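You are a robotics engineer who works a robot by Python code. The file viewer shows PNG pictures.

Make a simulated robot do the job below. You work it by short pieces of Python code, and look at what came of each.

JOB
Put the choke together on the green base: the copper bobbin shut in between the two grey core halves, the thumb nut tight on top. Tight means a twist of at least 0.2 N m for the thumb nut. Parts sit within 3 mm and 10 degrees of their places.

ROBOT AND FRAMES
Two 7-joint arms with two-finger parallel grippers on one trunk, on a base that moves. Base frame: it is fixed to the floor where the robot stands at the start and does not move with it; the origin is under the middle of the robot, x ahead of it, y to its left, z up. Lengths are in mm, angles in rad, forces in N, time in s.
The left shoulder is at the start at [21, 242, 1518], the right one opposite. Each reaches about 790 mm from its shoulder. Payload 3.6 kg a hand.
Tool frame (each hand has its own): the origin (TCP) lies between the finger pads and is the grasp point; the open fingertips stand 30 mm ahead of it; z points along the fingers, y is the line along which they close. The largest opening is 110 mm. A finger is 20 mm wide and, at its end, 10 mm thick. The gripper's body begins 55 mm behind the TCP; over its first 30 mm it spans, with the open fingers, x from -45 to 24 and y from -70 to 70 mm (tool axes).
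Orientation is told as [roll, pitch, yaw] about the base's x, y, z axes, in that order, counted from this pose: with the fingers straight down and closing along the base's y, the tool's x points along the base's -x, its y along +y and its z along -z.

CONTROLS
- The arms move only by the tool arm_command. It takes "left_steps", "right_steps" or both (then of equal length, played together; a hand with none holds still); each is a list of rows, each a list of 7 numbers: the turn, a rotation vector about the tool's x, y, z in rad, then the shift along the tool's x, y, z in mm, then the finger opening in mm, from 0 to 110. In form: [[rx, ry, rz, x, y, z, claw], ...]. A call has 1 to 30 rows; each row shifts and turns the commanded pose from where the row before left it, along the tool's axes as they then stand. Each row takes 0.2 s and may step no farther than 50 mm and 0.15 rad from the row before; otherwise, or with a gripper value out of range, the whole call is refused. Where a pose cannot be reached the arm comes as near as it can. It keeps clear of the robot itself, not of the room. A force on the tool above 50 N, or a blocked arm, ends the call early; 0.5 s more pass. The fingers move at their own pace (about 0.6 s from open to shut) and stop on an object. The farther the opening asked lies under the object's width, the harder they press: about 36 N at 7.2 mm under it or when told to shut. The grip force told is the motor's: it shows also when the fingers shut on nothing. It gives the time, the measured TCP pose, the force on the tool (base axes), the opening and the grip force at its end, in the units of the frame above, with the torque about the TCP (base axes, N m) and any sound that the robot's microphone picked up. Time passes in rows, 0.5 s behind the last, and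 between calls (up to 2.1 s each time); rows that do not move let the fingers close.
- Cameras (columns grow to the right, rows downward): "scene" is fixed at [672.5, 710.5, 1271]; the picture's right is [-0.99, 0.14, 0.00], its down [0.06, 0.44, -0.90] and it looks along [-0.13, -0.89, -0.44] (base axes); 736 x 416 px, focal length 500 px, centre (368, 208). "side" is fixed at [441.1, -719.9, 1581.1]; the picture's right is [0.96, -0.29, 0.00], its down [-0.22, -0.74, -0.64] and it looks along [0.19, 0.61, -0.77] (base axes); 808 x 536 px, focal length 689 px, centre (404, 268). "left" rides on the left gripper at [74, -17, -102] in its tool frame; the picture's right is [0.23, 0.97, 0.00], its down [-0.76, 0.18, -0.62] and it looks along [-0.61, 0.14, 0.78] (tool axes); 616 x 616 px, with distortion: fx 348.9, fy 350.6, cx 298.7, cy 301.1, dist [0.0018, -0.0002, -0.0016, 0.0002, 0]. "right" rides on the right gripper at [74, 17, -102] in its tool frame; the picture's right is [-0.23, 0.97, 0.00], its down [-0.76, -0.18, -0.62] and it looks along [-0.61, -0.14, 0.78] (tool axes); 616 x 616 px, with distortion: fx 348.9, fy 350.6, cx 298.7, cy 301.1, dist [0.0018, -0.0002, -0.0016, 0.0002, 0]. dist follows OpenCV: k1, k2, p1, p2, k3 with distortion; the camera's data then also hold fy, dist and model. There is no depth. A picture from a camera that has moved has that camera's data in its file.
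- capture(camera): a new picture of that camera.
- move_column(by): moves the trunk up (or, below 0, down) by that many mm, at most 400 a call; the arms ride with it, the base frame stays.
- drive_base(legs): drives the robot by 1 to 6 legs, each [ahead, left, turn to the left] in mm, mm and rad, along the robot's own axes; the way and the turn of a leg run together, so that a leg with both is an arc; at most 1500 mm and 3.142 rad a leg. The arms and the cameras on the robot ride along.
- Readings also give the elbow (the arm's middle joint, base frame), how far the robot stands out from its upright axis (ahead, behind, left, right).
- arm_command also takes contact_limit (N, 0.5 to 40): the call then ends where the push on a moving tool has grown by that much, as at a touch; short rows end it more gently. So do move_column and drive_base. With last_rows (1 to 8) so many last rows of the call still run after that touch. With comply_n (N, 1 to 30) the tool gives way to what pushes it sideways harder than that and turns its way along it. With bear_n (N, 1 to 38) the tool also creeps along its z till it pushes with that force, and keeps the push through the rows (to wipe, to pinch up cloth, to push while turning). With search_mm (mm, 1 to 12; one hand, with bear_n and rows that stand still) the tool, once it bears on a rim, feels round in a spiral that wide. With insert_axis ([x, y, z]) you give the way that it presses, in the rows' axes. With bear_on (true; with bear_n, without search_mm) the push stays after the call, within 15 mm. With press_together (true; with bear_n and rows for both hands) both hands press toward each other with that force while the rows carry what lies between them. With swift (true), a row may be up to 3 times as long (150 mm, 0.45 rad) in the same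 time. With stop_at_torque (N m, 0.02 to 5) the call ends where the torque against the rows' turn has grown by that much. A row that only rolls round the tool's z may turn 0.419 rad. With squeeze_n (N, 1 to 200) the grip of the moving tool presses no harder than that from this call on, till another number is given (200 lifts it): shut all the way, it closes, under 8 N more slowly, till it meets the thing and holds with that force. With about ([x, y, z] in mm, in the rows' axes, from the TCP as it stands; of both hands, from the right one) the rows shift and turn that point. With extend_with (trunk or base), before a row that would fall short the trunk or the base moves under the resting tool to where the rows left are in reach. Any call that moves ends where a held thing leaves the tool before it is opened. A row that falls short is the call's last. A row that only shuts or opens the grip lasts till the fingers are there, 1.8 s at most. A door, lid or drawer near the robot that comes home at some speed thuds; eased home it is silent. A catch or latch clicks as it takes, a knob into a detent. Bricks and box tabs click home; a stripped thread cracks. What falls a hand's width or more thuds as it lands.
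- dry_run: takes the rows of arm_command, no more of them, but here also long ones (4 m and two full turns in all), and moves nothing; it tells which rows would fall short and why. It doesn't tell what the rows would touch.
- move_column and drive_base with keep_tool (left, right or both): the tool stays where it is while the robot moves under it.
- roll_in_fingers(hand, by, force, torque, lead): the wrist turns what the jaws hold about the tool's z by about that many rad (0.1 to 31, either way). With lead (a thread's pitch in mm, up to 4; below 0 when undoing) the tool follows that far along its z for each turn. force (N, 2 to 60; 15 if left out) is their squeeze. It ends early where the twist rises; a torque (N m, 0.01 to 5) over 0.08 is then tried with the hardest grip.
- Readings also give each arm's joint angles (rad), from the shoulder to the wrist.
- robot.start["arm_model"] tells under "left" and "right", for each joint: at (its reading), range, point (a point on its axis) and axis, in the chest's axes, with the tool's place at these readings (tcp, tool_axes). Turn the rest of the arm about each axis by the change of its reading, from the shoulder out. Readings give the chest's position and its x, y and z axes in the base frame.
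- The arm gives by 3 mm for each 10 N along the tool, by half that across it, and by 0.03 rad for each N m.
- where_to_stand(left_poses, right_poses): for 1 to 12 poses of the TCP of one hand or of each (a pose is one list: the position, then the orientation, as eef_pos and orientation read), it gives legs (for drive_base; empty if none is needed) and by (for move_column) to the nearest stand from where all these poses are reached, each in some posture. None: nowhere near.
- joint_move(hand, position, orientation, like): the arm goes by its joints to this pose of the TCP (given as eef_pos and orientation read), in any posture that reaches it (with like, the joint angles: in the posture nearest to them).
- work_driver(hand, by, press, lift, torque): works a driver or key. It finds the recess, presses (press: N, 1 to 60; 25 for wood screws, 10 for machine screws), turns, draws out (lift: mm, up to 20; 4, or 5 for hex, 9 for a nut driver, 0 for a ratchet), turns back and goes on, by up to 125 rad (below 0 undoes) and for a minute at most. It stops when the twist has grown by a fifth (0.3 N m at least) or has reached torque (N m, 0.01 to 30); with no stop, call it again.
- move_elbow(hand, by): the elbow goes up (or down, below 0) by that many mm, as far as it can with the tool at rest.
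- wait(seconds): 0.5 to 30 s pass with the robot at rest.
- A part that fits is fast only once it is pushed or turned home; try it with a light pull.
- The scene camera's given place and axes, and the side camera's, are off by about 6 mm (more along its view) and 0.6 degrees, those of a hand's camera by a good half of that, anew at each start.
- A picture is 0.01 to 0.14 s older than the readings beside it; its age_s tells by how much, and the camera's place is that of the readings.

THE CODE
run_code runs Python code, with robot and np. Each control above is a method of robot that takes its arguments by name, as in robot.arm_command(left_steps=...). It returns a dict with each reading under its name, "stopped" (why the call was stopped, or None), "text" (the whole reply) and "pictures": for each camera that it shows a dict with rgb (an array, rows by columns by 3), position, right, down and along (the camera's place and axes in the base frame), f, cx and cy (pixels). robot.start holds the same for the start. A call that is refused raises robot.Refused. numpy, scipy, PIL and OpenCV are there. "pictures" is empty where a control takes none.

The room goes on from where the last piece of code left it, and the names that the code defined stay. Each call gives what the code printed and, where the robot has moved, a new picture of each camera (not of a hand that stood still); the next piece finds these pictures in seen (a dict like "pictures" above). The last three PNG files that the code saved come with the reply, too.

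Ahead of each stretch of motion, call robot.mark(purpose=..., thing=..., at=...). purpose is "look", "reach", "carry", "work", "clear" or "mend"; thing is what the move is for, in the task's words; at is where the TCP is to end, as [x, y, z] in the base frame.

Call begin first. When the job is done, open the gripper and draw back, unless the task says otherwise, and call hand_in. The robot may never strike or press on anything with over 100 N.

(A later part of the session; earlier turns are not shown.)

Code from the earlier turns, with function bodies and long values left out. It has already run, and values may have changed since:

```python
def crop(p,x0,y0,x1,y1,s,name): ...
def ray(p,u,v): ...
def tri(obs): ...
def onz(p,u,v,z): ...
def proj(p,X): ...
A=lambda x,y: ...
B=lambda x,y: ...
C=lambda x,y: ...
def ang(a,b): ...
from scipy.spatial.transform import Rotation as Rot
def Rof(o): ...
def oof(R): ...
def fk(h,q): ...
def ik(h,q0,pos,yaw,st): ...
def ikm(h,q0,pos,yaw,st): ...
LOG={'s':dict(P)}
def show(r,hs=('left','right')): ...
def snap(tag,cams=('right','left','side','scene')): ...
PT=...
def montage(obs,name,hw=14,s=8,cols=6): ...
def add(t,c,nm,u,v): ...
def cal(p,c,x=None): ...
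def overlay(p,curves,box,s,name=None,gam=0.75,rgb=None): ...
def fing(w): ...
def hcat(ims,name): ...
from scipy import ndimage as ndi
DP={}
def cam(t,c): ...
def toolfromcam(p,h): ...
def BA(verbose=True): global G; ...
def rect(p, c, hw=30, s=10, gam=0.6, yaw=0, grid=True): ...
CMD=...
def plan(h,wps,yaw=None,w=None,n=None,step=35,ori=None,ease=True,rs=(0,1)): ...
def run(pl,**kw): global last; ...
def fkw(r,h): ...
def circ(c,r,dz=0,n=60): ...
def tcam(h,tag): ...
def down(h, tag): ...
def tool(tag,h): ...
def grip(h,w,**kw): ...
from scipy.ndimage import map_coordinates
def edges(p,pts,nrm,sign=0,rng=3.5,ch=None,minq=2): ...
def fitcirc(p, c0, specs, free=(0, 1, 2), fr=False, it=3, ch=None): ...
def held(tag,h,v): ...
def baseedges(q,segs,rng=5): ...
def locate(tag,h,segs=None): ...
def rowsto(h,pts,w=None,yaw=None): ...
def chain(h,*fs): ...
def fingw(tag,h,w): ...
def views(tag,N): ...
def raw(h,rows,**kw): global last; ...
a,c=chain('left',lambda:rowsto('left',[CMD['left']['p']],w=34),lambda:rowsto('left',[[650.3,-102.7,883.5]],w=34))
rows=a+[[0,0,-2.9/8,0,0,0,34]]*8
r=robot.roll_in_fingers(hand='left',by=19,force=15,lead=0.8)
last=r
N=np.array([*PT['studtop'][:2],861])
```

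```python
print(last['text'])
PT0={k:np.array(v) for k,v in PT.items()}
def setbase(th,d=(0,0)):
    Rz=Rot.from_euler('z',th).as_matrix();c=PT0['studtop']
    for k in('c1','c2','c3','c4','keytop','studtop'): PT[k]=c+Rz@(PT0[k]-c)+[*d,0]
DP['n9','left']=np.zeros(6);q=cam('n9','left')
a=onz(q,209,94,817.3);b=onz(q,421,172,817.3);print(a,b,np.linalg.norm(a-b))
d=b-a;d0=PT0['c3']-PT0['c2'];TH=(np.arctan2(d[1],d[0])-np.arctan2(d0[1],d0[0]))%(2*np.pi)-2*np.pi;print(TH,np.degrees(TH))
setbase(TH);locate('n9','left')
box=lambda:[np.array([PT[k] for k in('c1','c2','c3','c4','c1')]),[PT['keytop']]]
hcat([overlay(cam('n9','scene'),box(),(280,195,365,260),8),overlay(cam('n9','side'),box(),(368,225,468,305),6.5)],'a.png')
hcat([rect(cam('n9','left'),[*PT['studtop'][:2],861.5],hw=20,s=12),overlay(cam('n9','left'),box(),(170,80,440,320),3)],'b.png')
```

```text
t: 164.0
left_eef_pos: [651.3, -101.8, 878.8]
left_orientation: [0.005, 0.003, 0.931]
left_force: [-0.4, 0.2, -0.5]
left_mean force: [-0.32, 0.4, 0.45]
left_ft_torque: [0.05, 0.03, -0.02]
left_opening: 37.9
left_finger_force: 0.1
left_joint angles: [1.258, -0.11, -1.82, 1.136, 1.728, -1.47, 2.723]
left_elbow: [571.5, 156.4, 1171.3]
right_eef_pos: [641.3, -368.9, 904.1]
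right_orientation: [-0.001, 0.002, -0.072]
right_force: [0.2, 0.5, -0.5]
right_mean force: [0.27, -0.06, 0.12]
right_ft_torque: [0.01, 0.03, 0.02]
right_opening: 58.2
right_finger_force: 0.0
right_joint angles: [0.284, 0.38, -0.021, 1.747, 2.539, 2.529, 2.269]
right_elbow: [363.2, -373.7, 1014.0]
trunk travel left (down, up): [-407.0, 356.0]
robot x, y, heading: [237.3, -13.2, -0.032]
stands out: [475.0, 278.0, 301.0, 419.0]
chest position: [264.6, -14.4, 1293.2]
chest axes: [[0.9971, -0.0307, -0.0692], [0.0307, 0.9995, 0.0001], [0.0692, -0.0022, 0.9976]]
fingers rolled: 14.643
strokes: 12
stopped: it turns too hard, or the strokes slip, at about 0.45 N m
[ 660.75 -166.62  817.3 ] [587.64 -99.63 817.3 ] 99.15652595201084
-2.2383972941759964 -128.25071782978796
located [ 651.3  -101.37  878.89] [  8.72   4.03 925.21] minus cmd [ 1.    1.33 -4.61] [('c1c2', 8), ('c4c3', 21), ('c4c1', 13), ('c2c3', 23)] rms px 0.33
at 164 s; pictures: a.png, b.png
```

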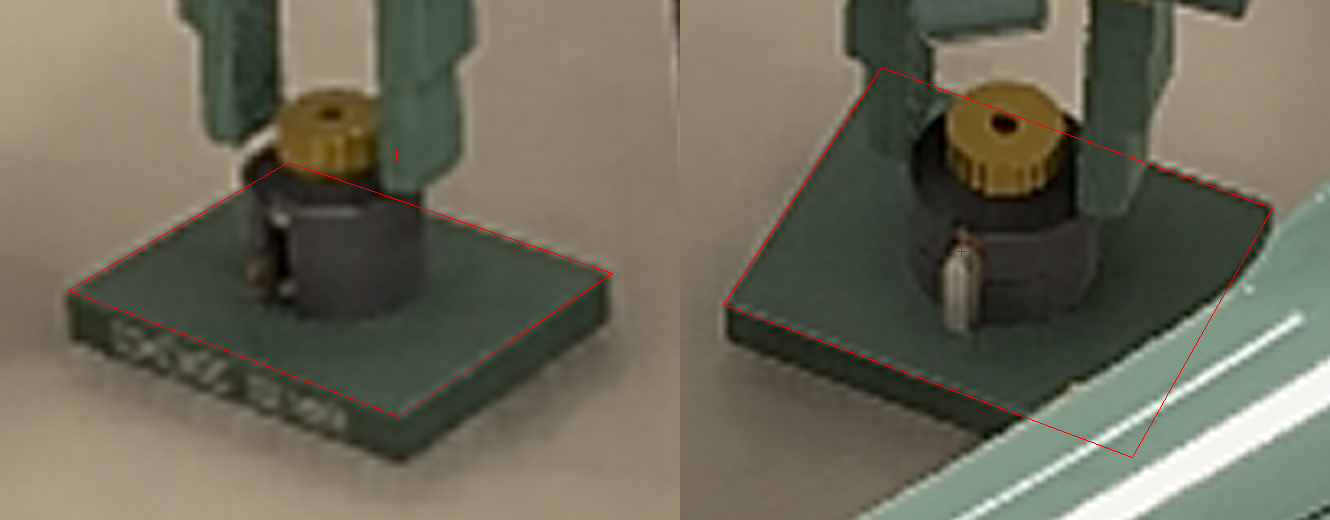

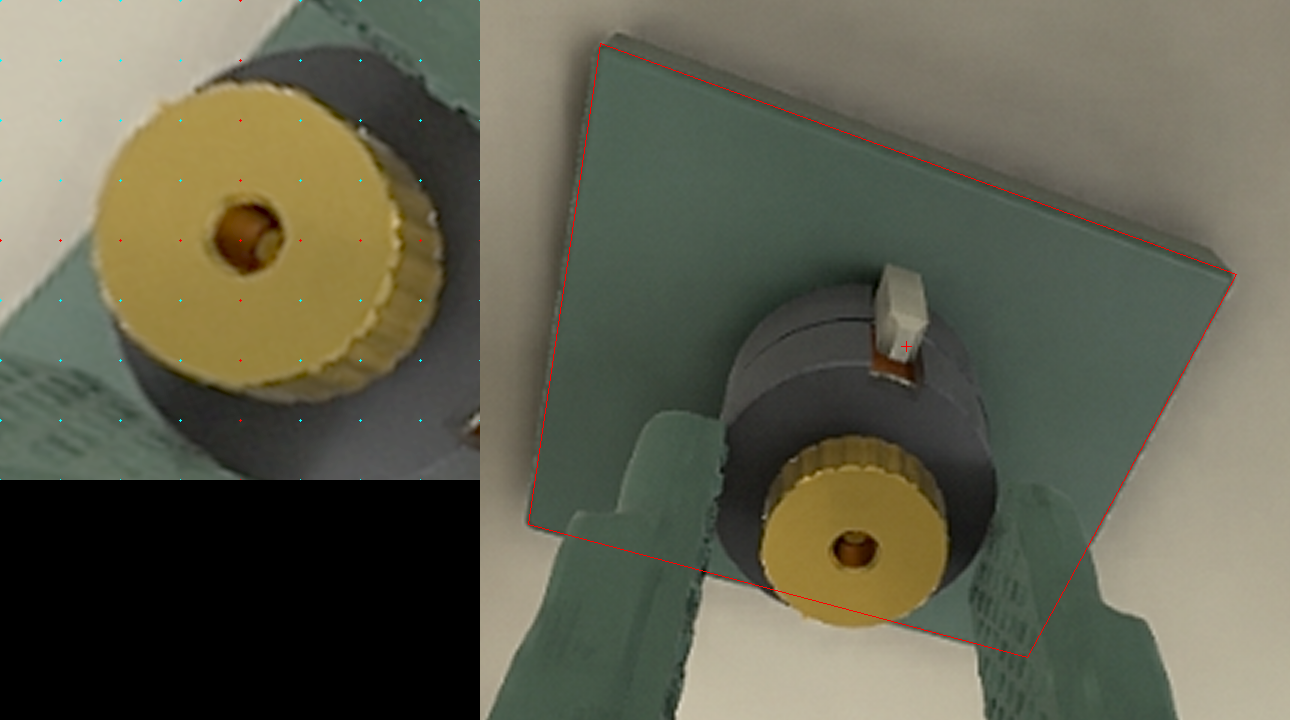

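```python
robot.mark(purpose='mend',thing='green base',at=[650.3,-102.5,881])
r=raw('left',[[0,0,0,0,0,-1.3,32],[0,0,0,0,0,0,0]],squeeze_n=36);snap('m0',('left',))
r=raw('left',[[0,0,.04,0,0,0,0]]*6,stop_at_torque=0.35);snap('m1',('left','scene','side'))
def baseyaw(tag,th):
    # turn of the base that fits its edges best
    best=None
    for it in range(3):
        setbase(th);DP[tag,'left']=np.zeros(6);q=cam(tag,'left');ds=[];ws=[]
        for k,t,X,o,uv,n in baseedges(q,[('c1','c2',.05,.95),('c4','c3',.05,.95),('c4','c1',.05,.95),('c2','c3',.05,.95)],14):
            if len(t)<15: continue
            W=np.array([onz(q,*u,817.2) for u in uv]);d=PT[k[2:]]-PT[k[:2]];d/=np.linalg.norm(d);nn=np.array([-d[1],d[0],0])
            from scipy.stats import siegelslopes
            ds.append(np.arctan(siegelslopes(W@nn,W@d)[0]))
        th+=np.median(ds)
    setbase(th);return th,np.array(ds)
print(baseyaw('m0',TH),baseyaw('m1',TH-(0.931-r['left_orientation'][2])))
hcat([overlay(LOG[t]['left'],[],(225,160,365,305),4.5) for t in('m0','m1')],'a.png')
```

```text
stopped: None t 164.9
left [651.4, -101.8, 879.1] [0.008, 0.003, 0.929] [-1.4, 0.4, 0.0] [-0.02, -0.12, -0.12] 23.8 35.5 [1.258, -0.11, -1.82, 1.136, 1.73, -1.471, 2.723]
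  left joints allow a turn about the tool's z of [5.585, -0.524]
  robot x, y, heading [237.3, -13.2, -0.032]
  chest position [264.7, -14.4, 1293.2]
stopped: None t 167.3
left [651.7, -101.9, 879.2] [0.005, 0.005, 0.696] [-2.4, 0.1, -0.3] [-0.15, -0.09, 0.05] 23.9 36.1 [1.25, -0.106, -1.805, 1.136, 1.719, -1.484, 2.491]
  left joints allow a turn about the tool's z of [5.411, -0.524]
  robot x, y, heading [237.3, -13.2, -0.032]
  chest position [264.9, -14.6, 1293.2]
(np.float64(-2.23226304323082), array([ 0.04,  0.  , -0.02, -0.  ])) (np.float64(-2.4132094357831813), array([ 0.04,  0.  , -0.  ]))
at 167 s; pictures: scene, left, side, a.png
```

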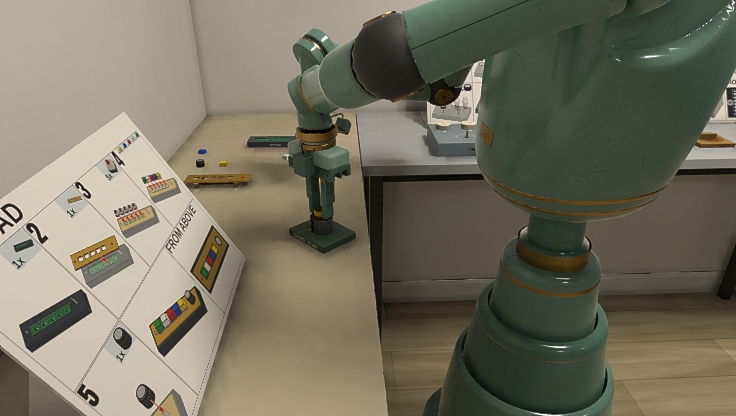

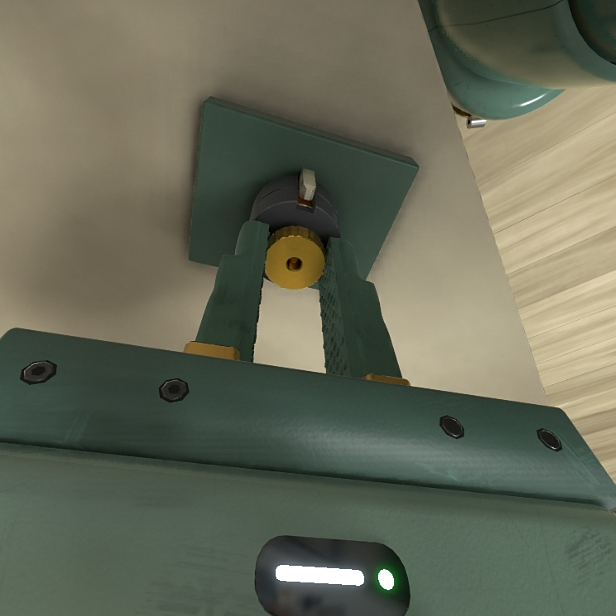

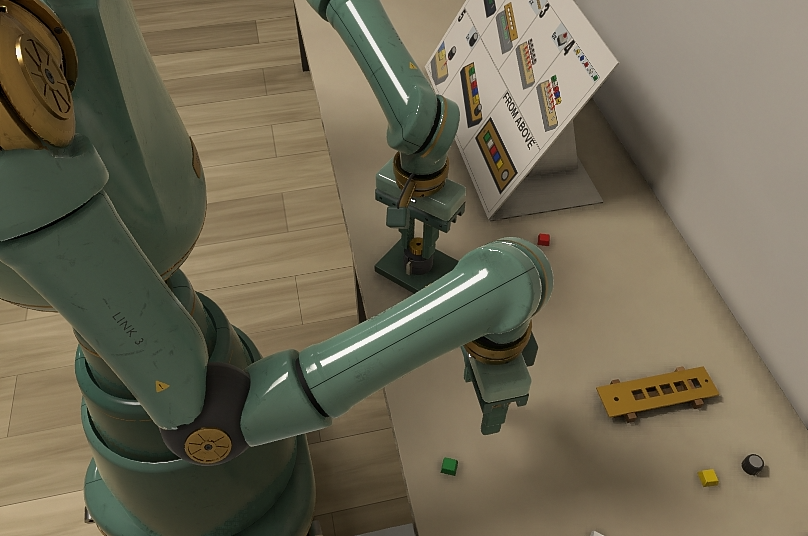

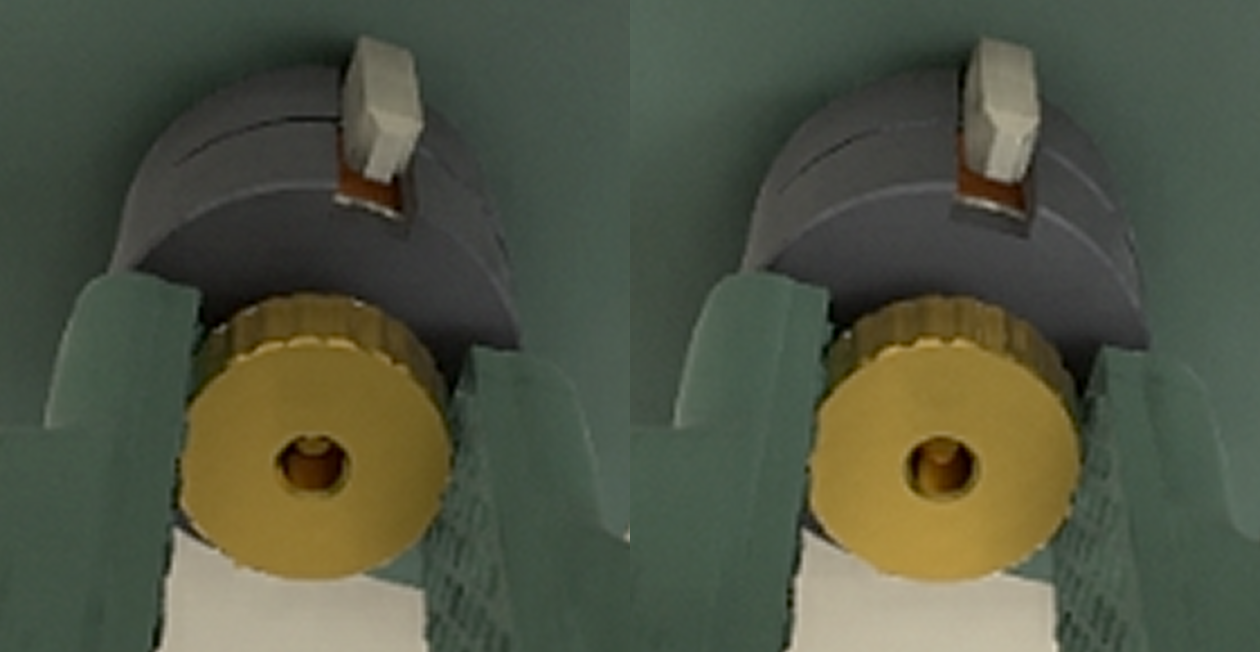

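```python
robot.mark(purpose='work',thing='thumb nut',at=[650.3,-102.5,879])
r=raw('left',[[0,0,0,0,0,0,0]]*5+[[0,0,.012,0,0,0,0]]*25,bear_n=16,stop_at_torque=0.27);snap('m2',('left','scene','side'))
print(baseyaw('m2',-2.43));locate('m2','left')
hcat([overlay(LOG[t]['left'],[],(225,160,365,305),4.5) for t in('m1','m2')],'a.png')
hcat([overlay(LOG[t]['scene'],[],(296,188,346,238),12) for t in('m1','m2')],'b.png')
```

```text
stopped: stopped in row 8 (left hand): the torque grew by the amount asked; the commanded pose is now the measured one t 169.4
left [652.6, -103.1, 878.9] [0.007, 0.004, 0.683] [-1.0, 2.0, -0.1] [0.12, 0.18, 0.09] 23.9 36.2 [1.246, -0.112, -1.799, 1.126, 1.719, -1.489, 2.473]
  left joints allow a turn about the tool's z of [5.411, -0.524]
  robot x, y, heading [237.3, -13.2, -0.032]
  chest position [264.1, -14.1, 1293.1]
  stopped in row 8 (left hand) the torque grew by the amount asked; the commanded pose is now the measured one
(np.float64(-2.418529206927151), array([ 0.02,  0.  , -0.01, -0.  ]))
located [652.28 -98.57 874.92] [  8.86   6.58 681.9 ] minus cmd [ 1.98  4.13 -8.58] [('c1c2', 12), ('c4c3', 27), ('c4c1', 9), ('c2c3', 19)] rms px 0.39
at 169 s; pictures: scene, side, a.png, b.png
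```

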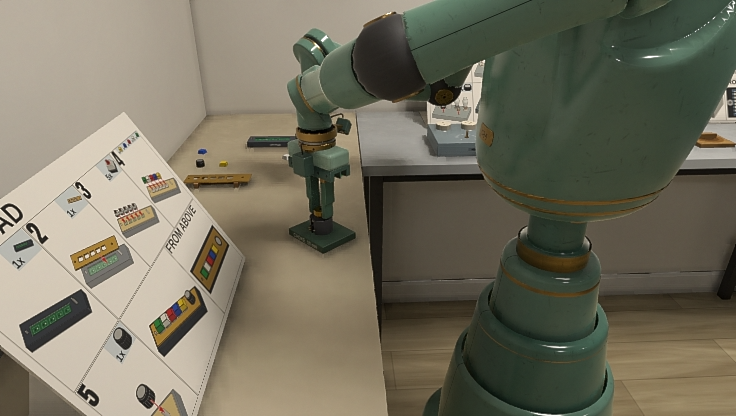

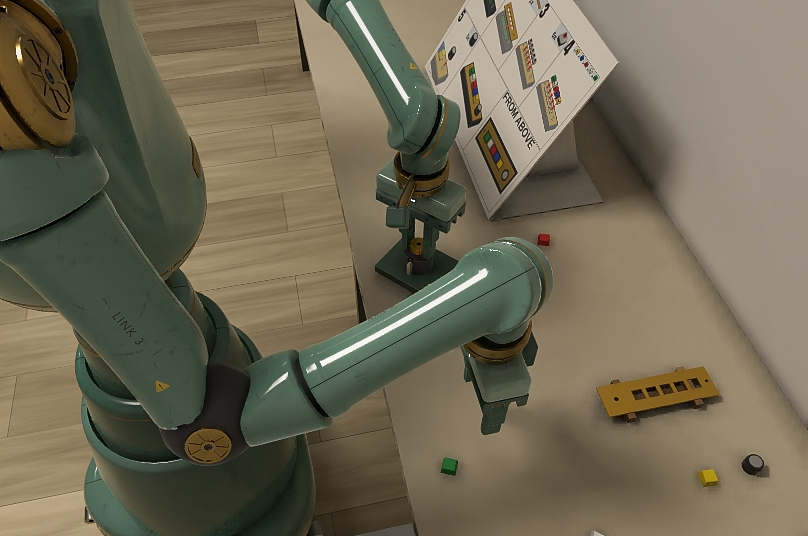

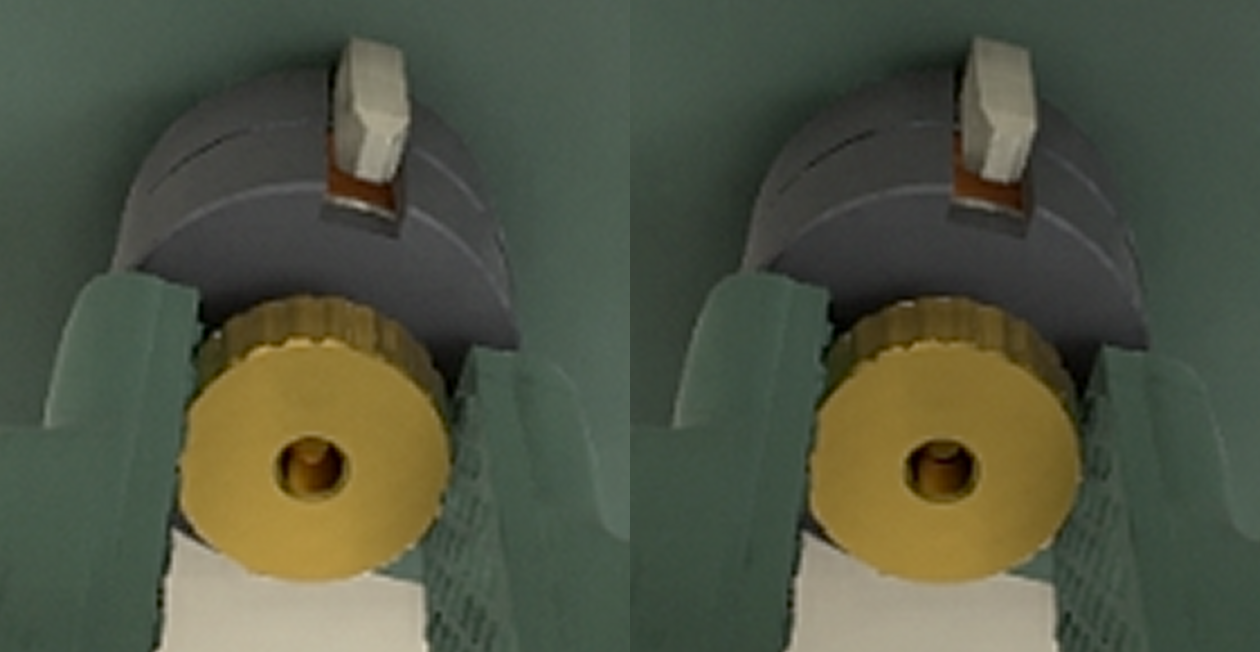

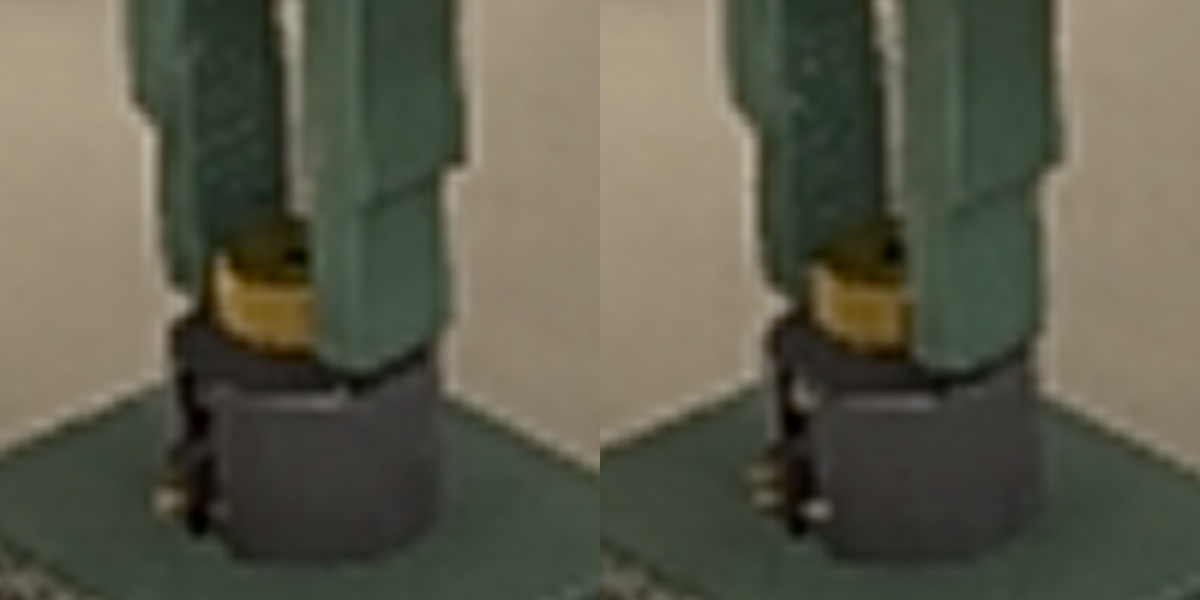

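```python
r=raw('left',[[0,0,0,0,0,0,0]]*5+[[0,0,.008,0,0,0,0]]*4,bear_n=16,bear_on=True,stop_at_torque=0.4);snap('m3',('left','scene','side'))
r=robot.wait(seconds=0.5);show(r,['left']);print(r.get('left_mean force'))
print(baseyaw('m3',-2.42))
hcat([overlay(LOG[t]['left'],[],(225,160,365,305),4.5) for t in('m2','m3')],'a.png')
hcat([overlay(LOG['m3']['scene'],[],(296,188,346,238),12,gam=.55),overlay(LOG['m3']['side'],[],(392,225,446,280),11,gam=.55)],'b.png')
```

```text
stopped: None t 171.8
left [652.6, -103.2, 878.7] [0.007, 0.002, 0.666] [-3.3, 5.4, 15.2] [0.1, 0.08, 0.33] 24.1 36.1 [1.243, -0.115, -1.798, 1.117, 1.717, -1.492, 2.454]
  left joints allow a turn about the tool's z of [5.411, -0.524]
  robot x, y, heading [237.3, -13.2, -0.032]
  chest position [263.6, -13.2, 1293.8]
stopped: None t 172.3
left [652.6, -103.2, 878.7] [0.006, 0.003, 0.666] [-4.1, 4.8, 16.2] [0.12, 0.12, 0.19] 24.1 35.9 [1.243, -0.115, -1.798, 1.117, 1.717, -1.492, 2.452]
  robot x, y, heading [237.3, -13.2, -0.032]
  chest position [263.7, -13.1, 1293.8]
[-4.02, 4.53, 15.01]
(np.float64(-2.417085516638449), array([ 0.04,  0.  , -0.01, -0.  ]))
at 172 s; pictures: scene, side, a.png, b.png
```

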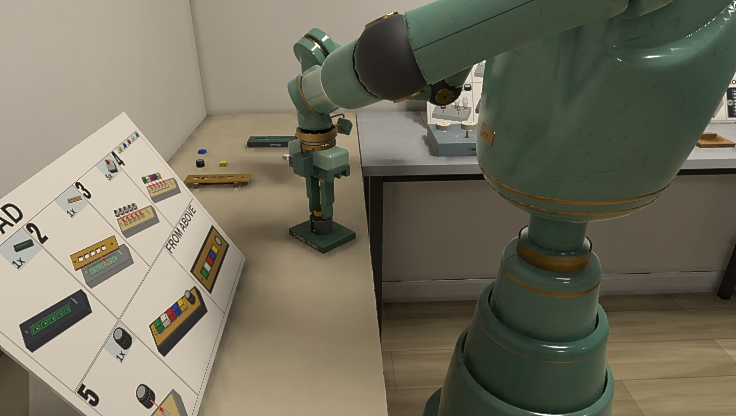

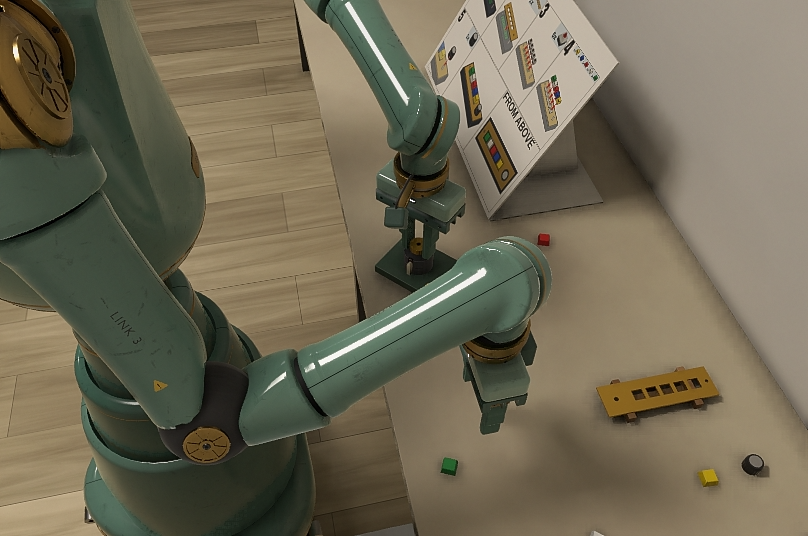

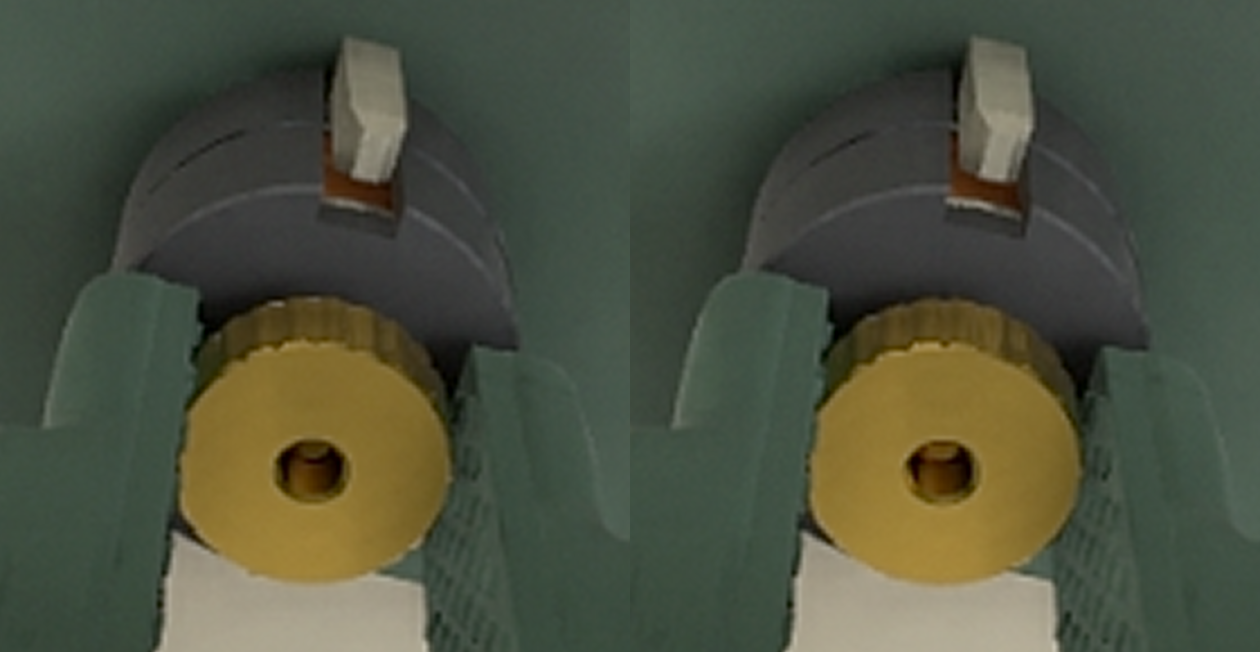

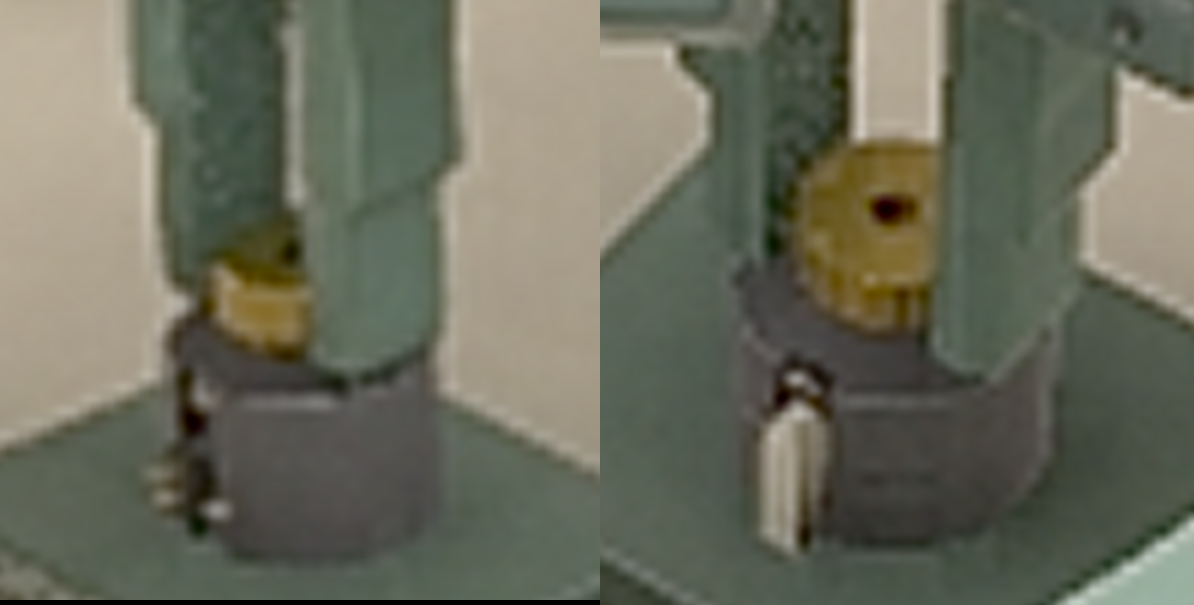

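```python
r=raw('left',[[0,0,0,0,0,0,0]]*2+[[0,0,.008,0,0,0,0]]*3,bear_n=16,bear_on=True,stop_at_torque=0.35);snap('m4',('left','scene','side'))
for i in range(3):
    r=robot.wait(seconds=0.5);print(r['left_ft_torque'],r.get('left_mean force'),r['left_orientation'],r['left_joint angles'][6],r['left_opening'])
snap('m5',('left',))
print(baseyaw('m5',-2.42))
hcat([overlay(LOG[t]['left'],[],(245,160,345,305),4.4) for t in('m2','m3','m5')],'a.png')
def polar(tag):
    p=down('left',tag);a=np.radians(np.arange(120,240,.25));g=p['rgb'].astype(float).mean(2);out=[]
    for z in(-21,-22.5,-24,-25.5):
        uv=proj(p,np.stack([-.3+12.7*np.cos(a),12.7*np.sin(a),z+0*a],1))-.5;out.append(map_coordinates(g,[uv[:,1],uv[:,0]],order=3))
    v=np.mean(out,0);return v-ndi.gaussian_filter1d(v,25)
ref=polar('m1')
for t in('m0','m2','m3','m4','m5'):
    v=polar(t);cc=[np.dot(ref[40:-40],np.roll(v,-s)[40:-40]) for s in range(-28,29)];print(t,'nut in fingers, deg',(np.argmax(cc)-28)*.25)
```

```text
stopped: None t 174.0
left [652.5, -103.2, 878.5] [0.01, 0.0, 0.644] [-4.2, 4.4, 17.9] [0.1, 0.09, 0.43] 24.1 35.6 [1.241, -0.117, -1.796, 1.115, 1.716, -1.494, 2.431]
  left joints allow a turn about the tool's z of [5.411, -0.524]
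  robot x, y, heading [237.3, -13.2, -0.032]
  chest position [263.3, -13.1, 1293.9]
[0.11, 0.09, 0.31] [-3.9, 4.62, 17.17] [0.009, 0.001, 0.64] 2.428 24.1
[0.1, 0.09, 0.25] [-4.12, 4.58, 14.95] [0.009, -0.001, 0.64] 2.428 24.1
[0.11, 0.04, 0.3] [-3.69, 4.47, 14.81] [0.008, 0.0, 0.637] 2.426 24.1
(np.float64(-2.41348634988948), array([ 0.02,  0.  , -0.  ]))
m0 nut in fingers, deg -2.5
m2 nut in fingers, deg 0.75
m3 nut in fingers, deg 1.25
m4 nut in fingers, deg 2.0
m5 nut in fingers, deg 2.25
at 176 s; pictures: scene, side, a.png
```

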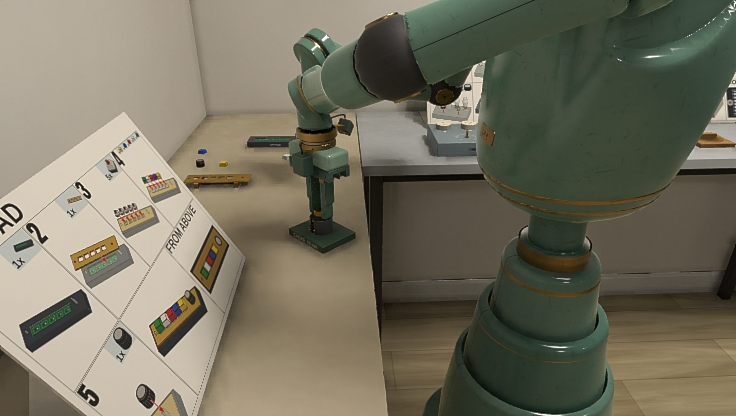

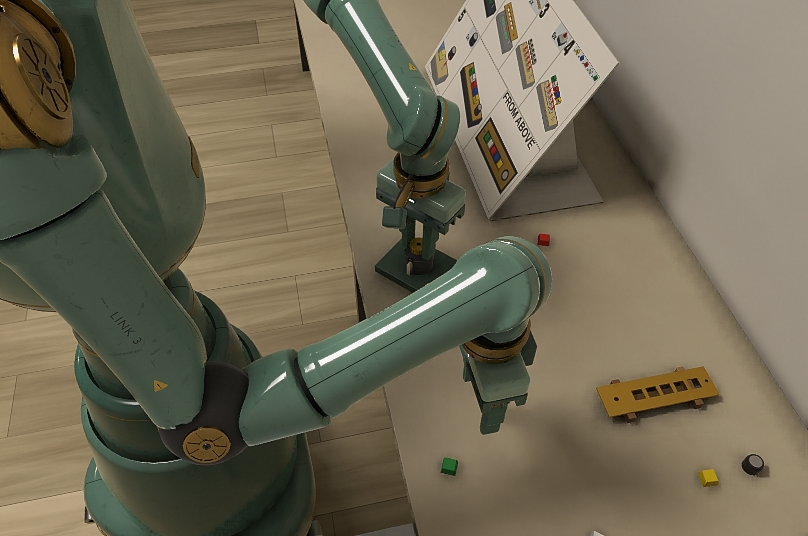

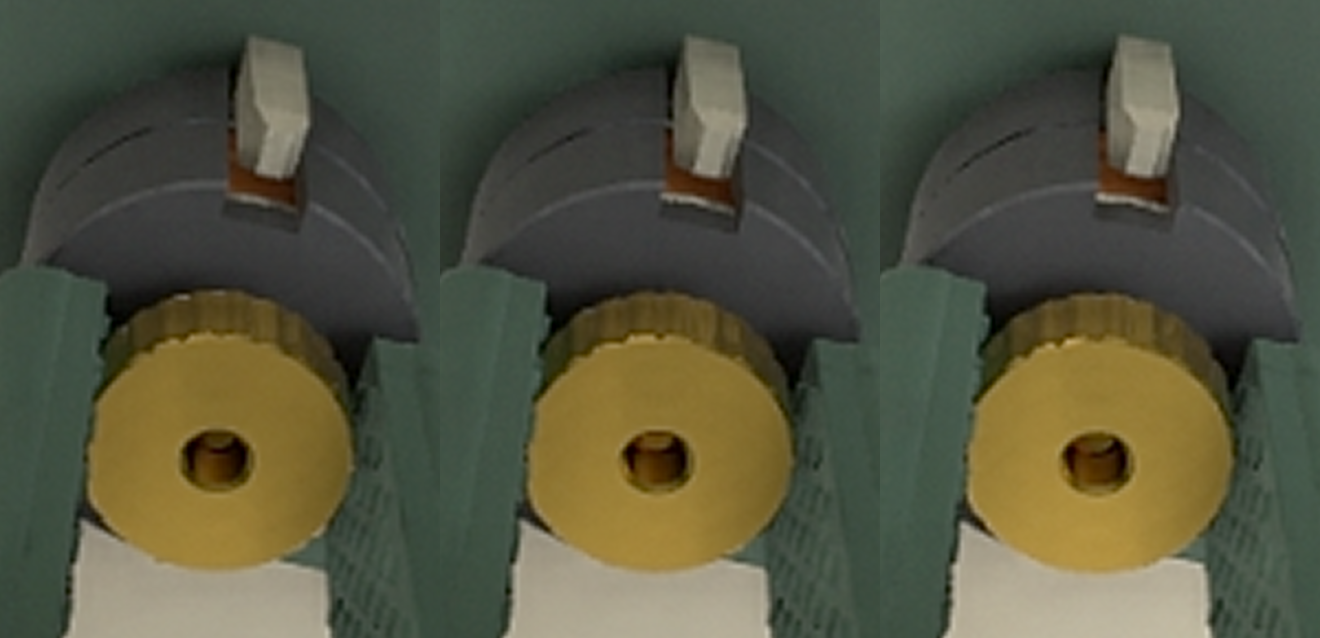

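```python
robot.mark(purpose='mend',thing='green base',at=[651,-102.5,879])
r=raw('left',[[0,0,0,0,0,0,0]]*4+[[0,0,.149,0,0,0,0]]*26,bear_n=1);snap('m6',('left','scene','side'))
print(baseyaw('m6',0.0))
setbase(0)
hcat([overlay(cam('m6','scene'),box(),(280,195,365,260),8),overlay(cam('m6','side'),box(),(368,225,468,305),6.5)],'a.png')
```

```text
stopped: None t 181.9
left [652.4, -103.2, 876.1] [-0.001, -0.008, 3.04] [-0.3, 0.4, 0.7] [-0.02, 0.01, 0.17] 23.9 36.2 [1.133, -0.101, -1.628, 1.112, 1.604, -1.621, -1.452]
  left joints allow a turn about the tool's z of [1.396, -4.363]
  robot x, y, heading [237.3, -13.2, -0.032]
  chest position [263.3, -14.0, 1292.3]
(np.float64(-0.10688846219891986), array([-0.01,  0.  ,  0.  ]))
at 182 s; pictures: scene, left, side, a.png
```

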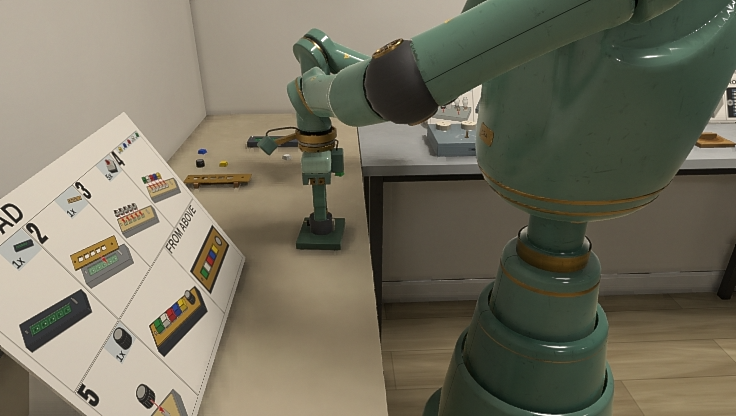

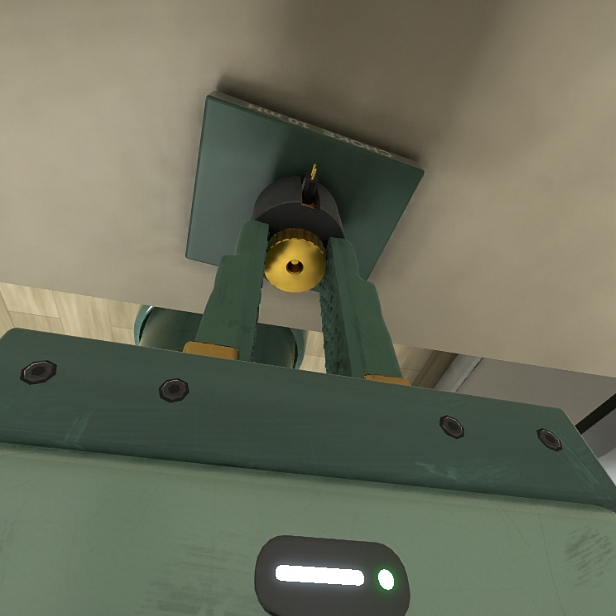

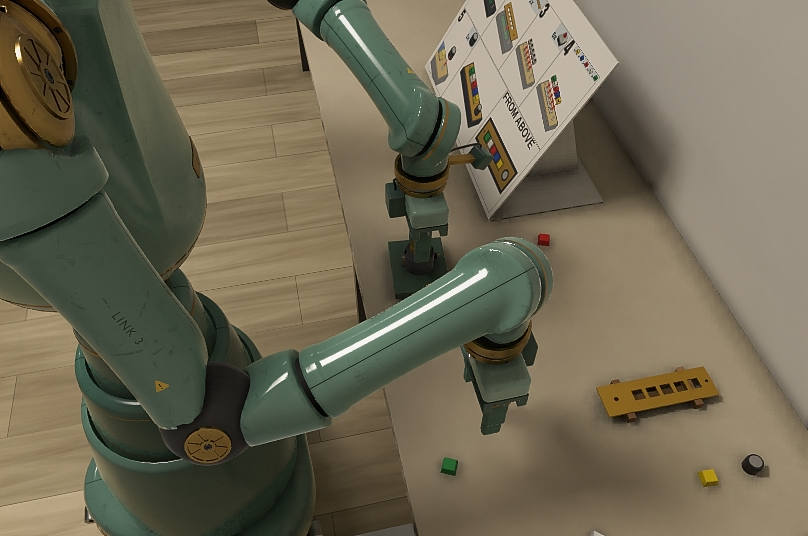

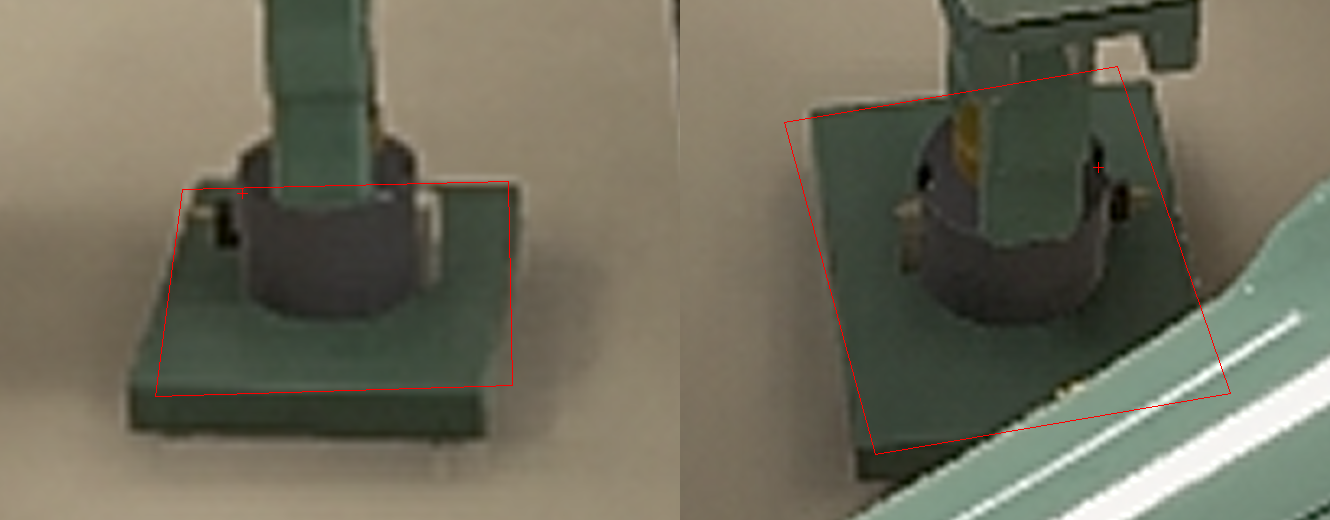

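```python
print(last['text'])
setbase(np.pi-0.107);locate('m6','left')
hcat([overlay(LOG[t]['left'],[],(235,160,355,305),3.7) for t in('n7','m5','m6')],'a.png')
hcat([overlay(LOG[t]['left'],[],(280,250,308,280),9) for t in('n7','n8','n9','m5','m6')],'b.png')
hcat([overlay(LOG[t]['scene'],[],(296,188,346,238),8.5,gam=.55) for t in('n7','n8','m6')],'c.png')
```

```text
t: 181.9
left_eef_pos: [652.4, -103.2, 876.1]
left_orientation: [-0.001, -0.008, 3.04]
left_force: [-0.3, 0.4, 0.7]
left_ft_torque: [-0.02, 0.01, 0.17]
left_opening: 23.9
left_finger_force: 36.2
left_joint angles: [1.133, -0.101, -1.628, 1.112, 1.604, -1.621, -1.452]
left_elbow: [558.1, 156.2, 1142.1]
right_eef_pos: [641.7, -369.3, 904.3]
right_orientation: [-0.001, 0.002, -0.072]
right_force: [0.4, -0.1, -0.9]
right_ft_torque: [0.02, 0.0, 0.01]
right_opening: 58.2
right_finger_force: 0.1
right_joint angles: [0.284, 0.38, -0.021, 1.747, 2.539, 2.529, 2.269]
right_elbow: [363.2, -373.7, 1014.0]
left joints allow a turn about the tool's z of: [1.396, -4.363]
trunk travel left (down, up): [-407.0, 356.0]
robot x, y, heading: [237.3, -13.2, -0.032]
stands out: [519.0, 278.0, 300.0, 419.0]
chest position: [263.3, -14.0, 1292.3]
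chest axes: [[0.9971, -0.0306, -0.0691], [0.0307, 0.9995, 0.0], [0.0691, -0.0021, 0.9976]]
located [ 648.5  -102.29  875.59] [  -0.87   -7.22 3040.2 ] minus cmd [-1.8   0.41 -7.91] [('c1c2', 25), ('c4c3', 30), ('c4c1', 30), ('c2c3', 8)] rms px 0.23
at 182 s; pictures: a.png, b.png, c.png
```

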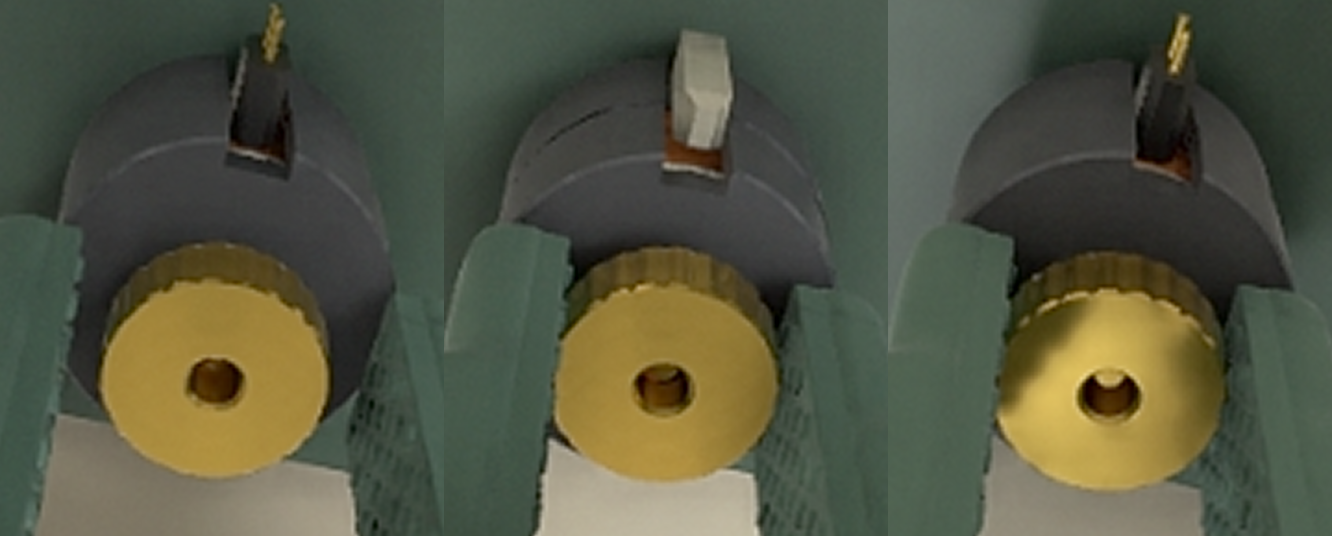

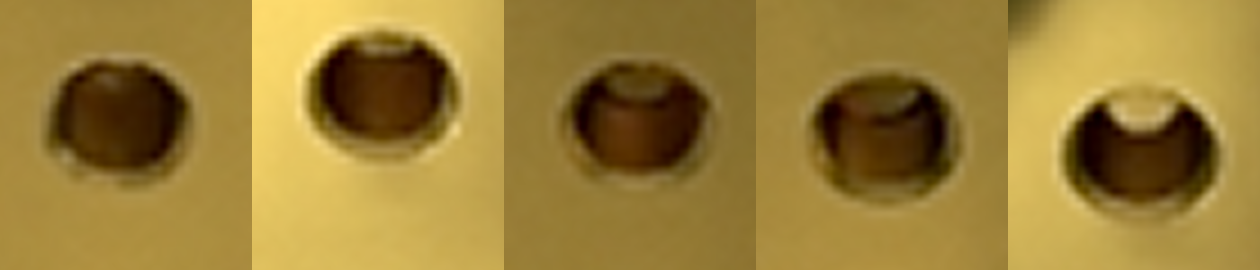

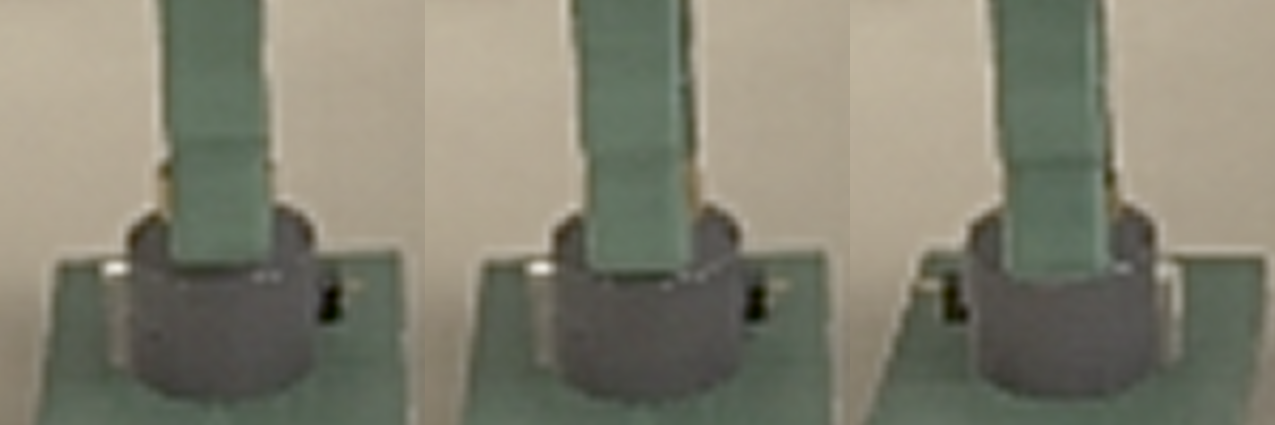

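```python
robot.mark(purpose='mend',thing='green base',at=[651,-102.5,877])
r=raw('left',[[0,0,0,0,0,-d,0] for d in(2,3,3)]+[[0,0,0,0,0,0,0]]*2,contact_limit=15);snap('m7',('left','scene','side'))
print(r.get('left_mean force'))
locate('m7','left')
hcat([overlay(LOG[t]['scene'],[],(285,185,360,260),8) for t in('m6','m7')],'a.png')
hcat([overlay(LOG[t]['left'],[],(180,80,430,310),2.6) for t in('m6','m7')],'b.png')
```

```text
stopped: None t 183.2
left [651.8, -102.6, 880.2] [-0.003, -0.009, 3.036] [-0.2, 0.6, -4.4] [-0.02, 0.0, 0.0] 23.8 35.8 [1.141, -0.093, -1.628, 1.134, 1.613, -1.635, -1.438]
  left joints allow a turn about the tool's z of [1.571, -4.363]
  robot x, y, heading [237.3, -13.2, -0.032]
  chest position [265.3, -15.8, 1294.5]
[0.19, -0.14, -4.32]
located [ 648.55 -102.27  875.57] [  -0.68   -8.16 3033.26] minus cmd [-1.75  0.43 -7.93] [('c1c2', 25), ('c4c3', 30), ('c4c1', 30), ('c2c3', 7)] rms px 0.26
at 183 s; pictures: scene, left, side, a.png, b.png
```

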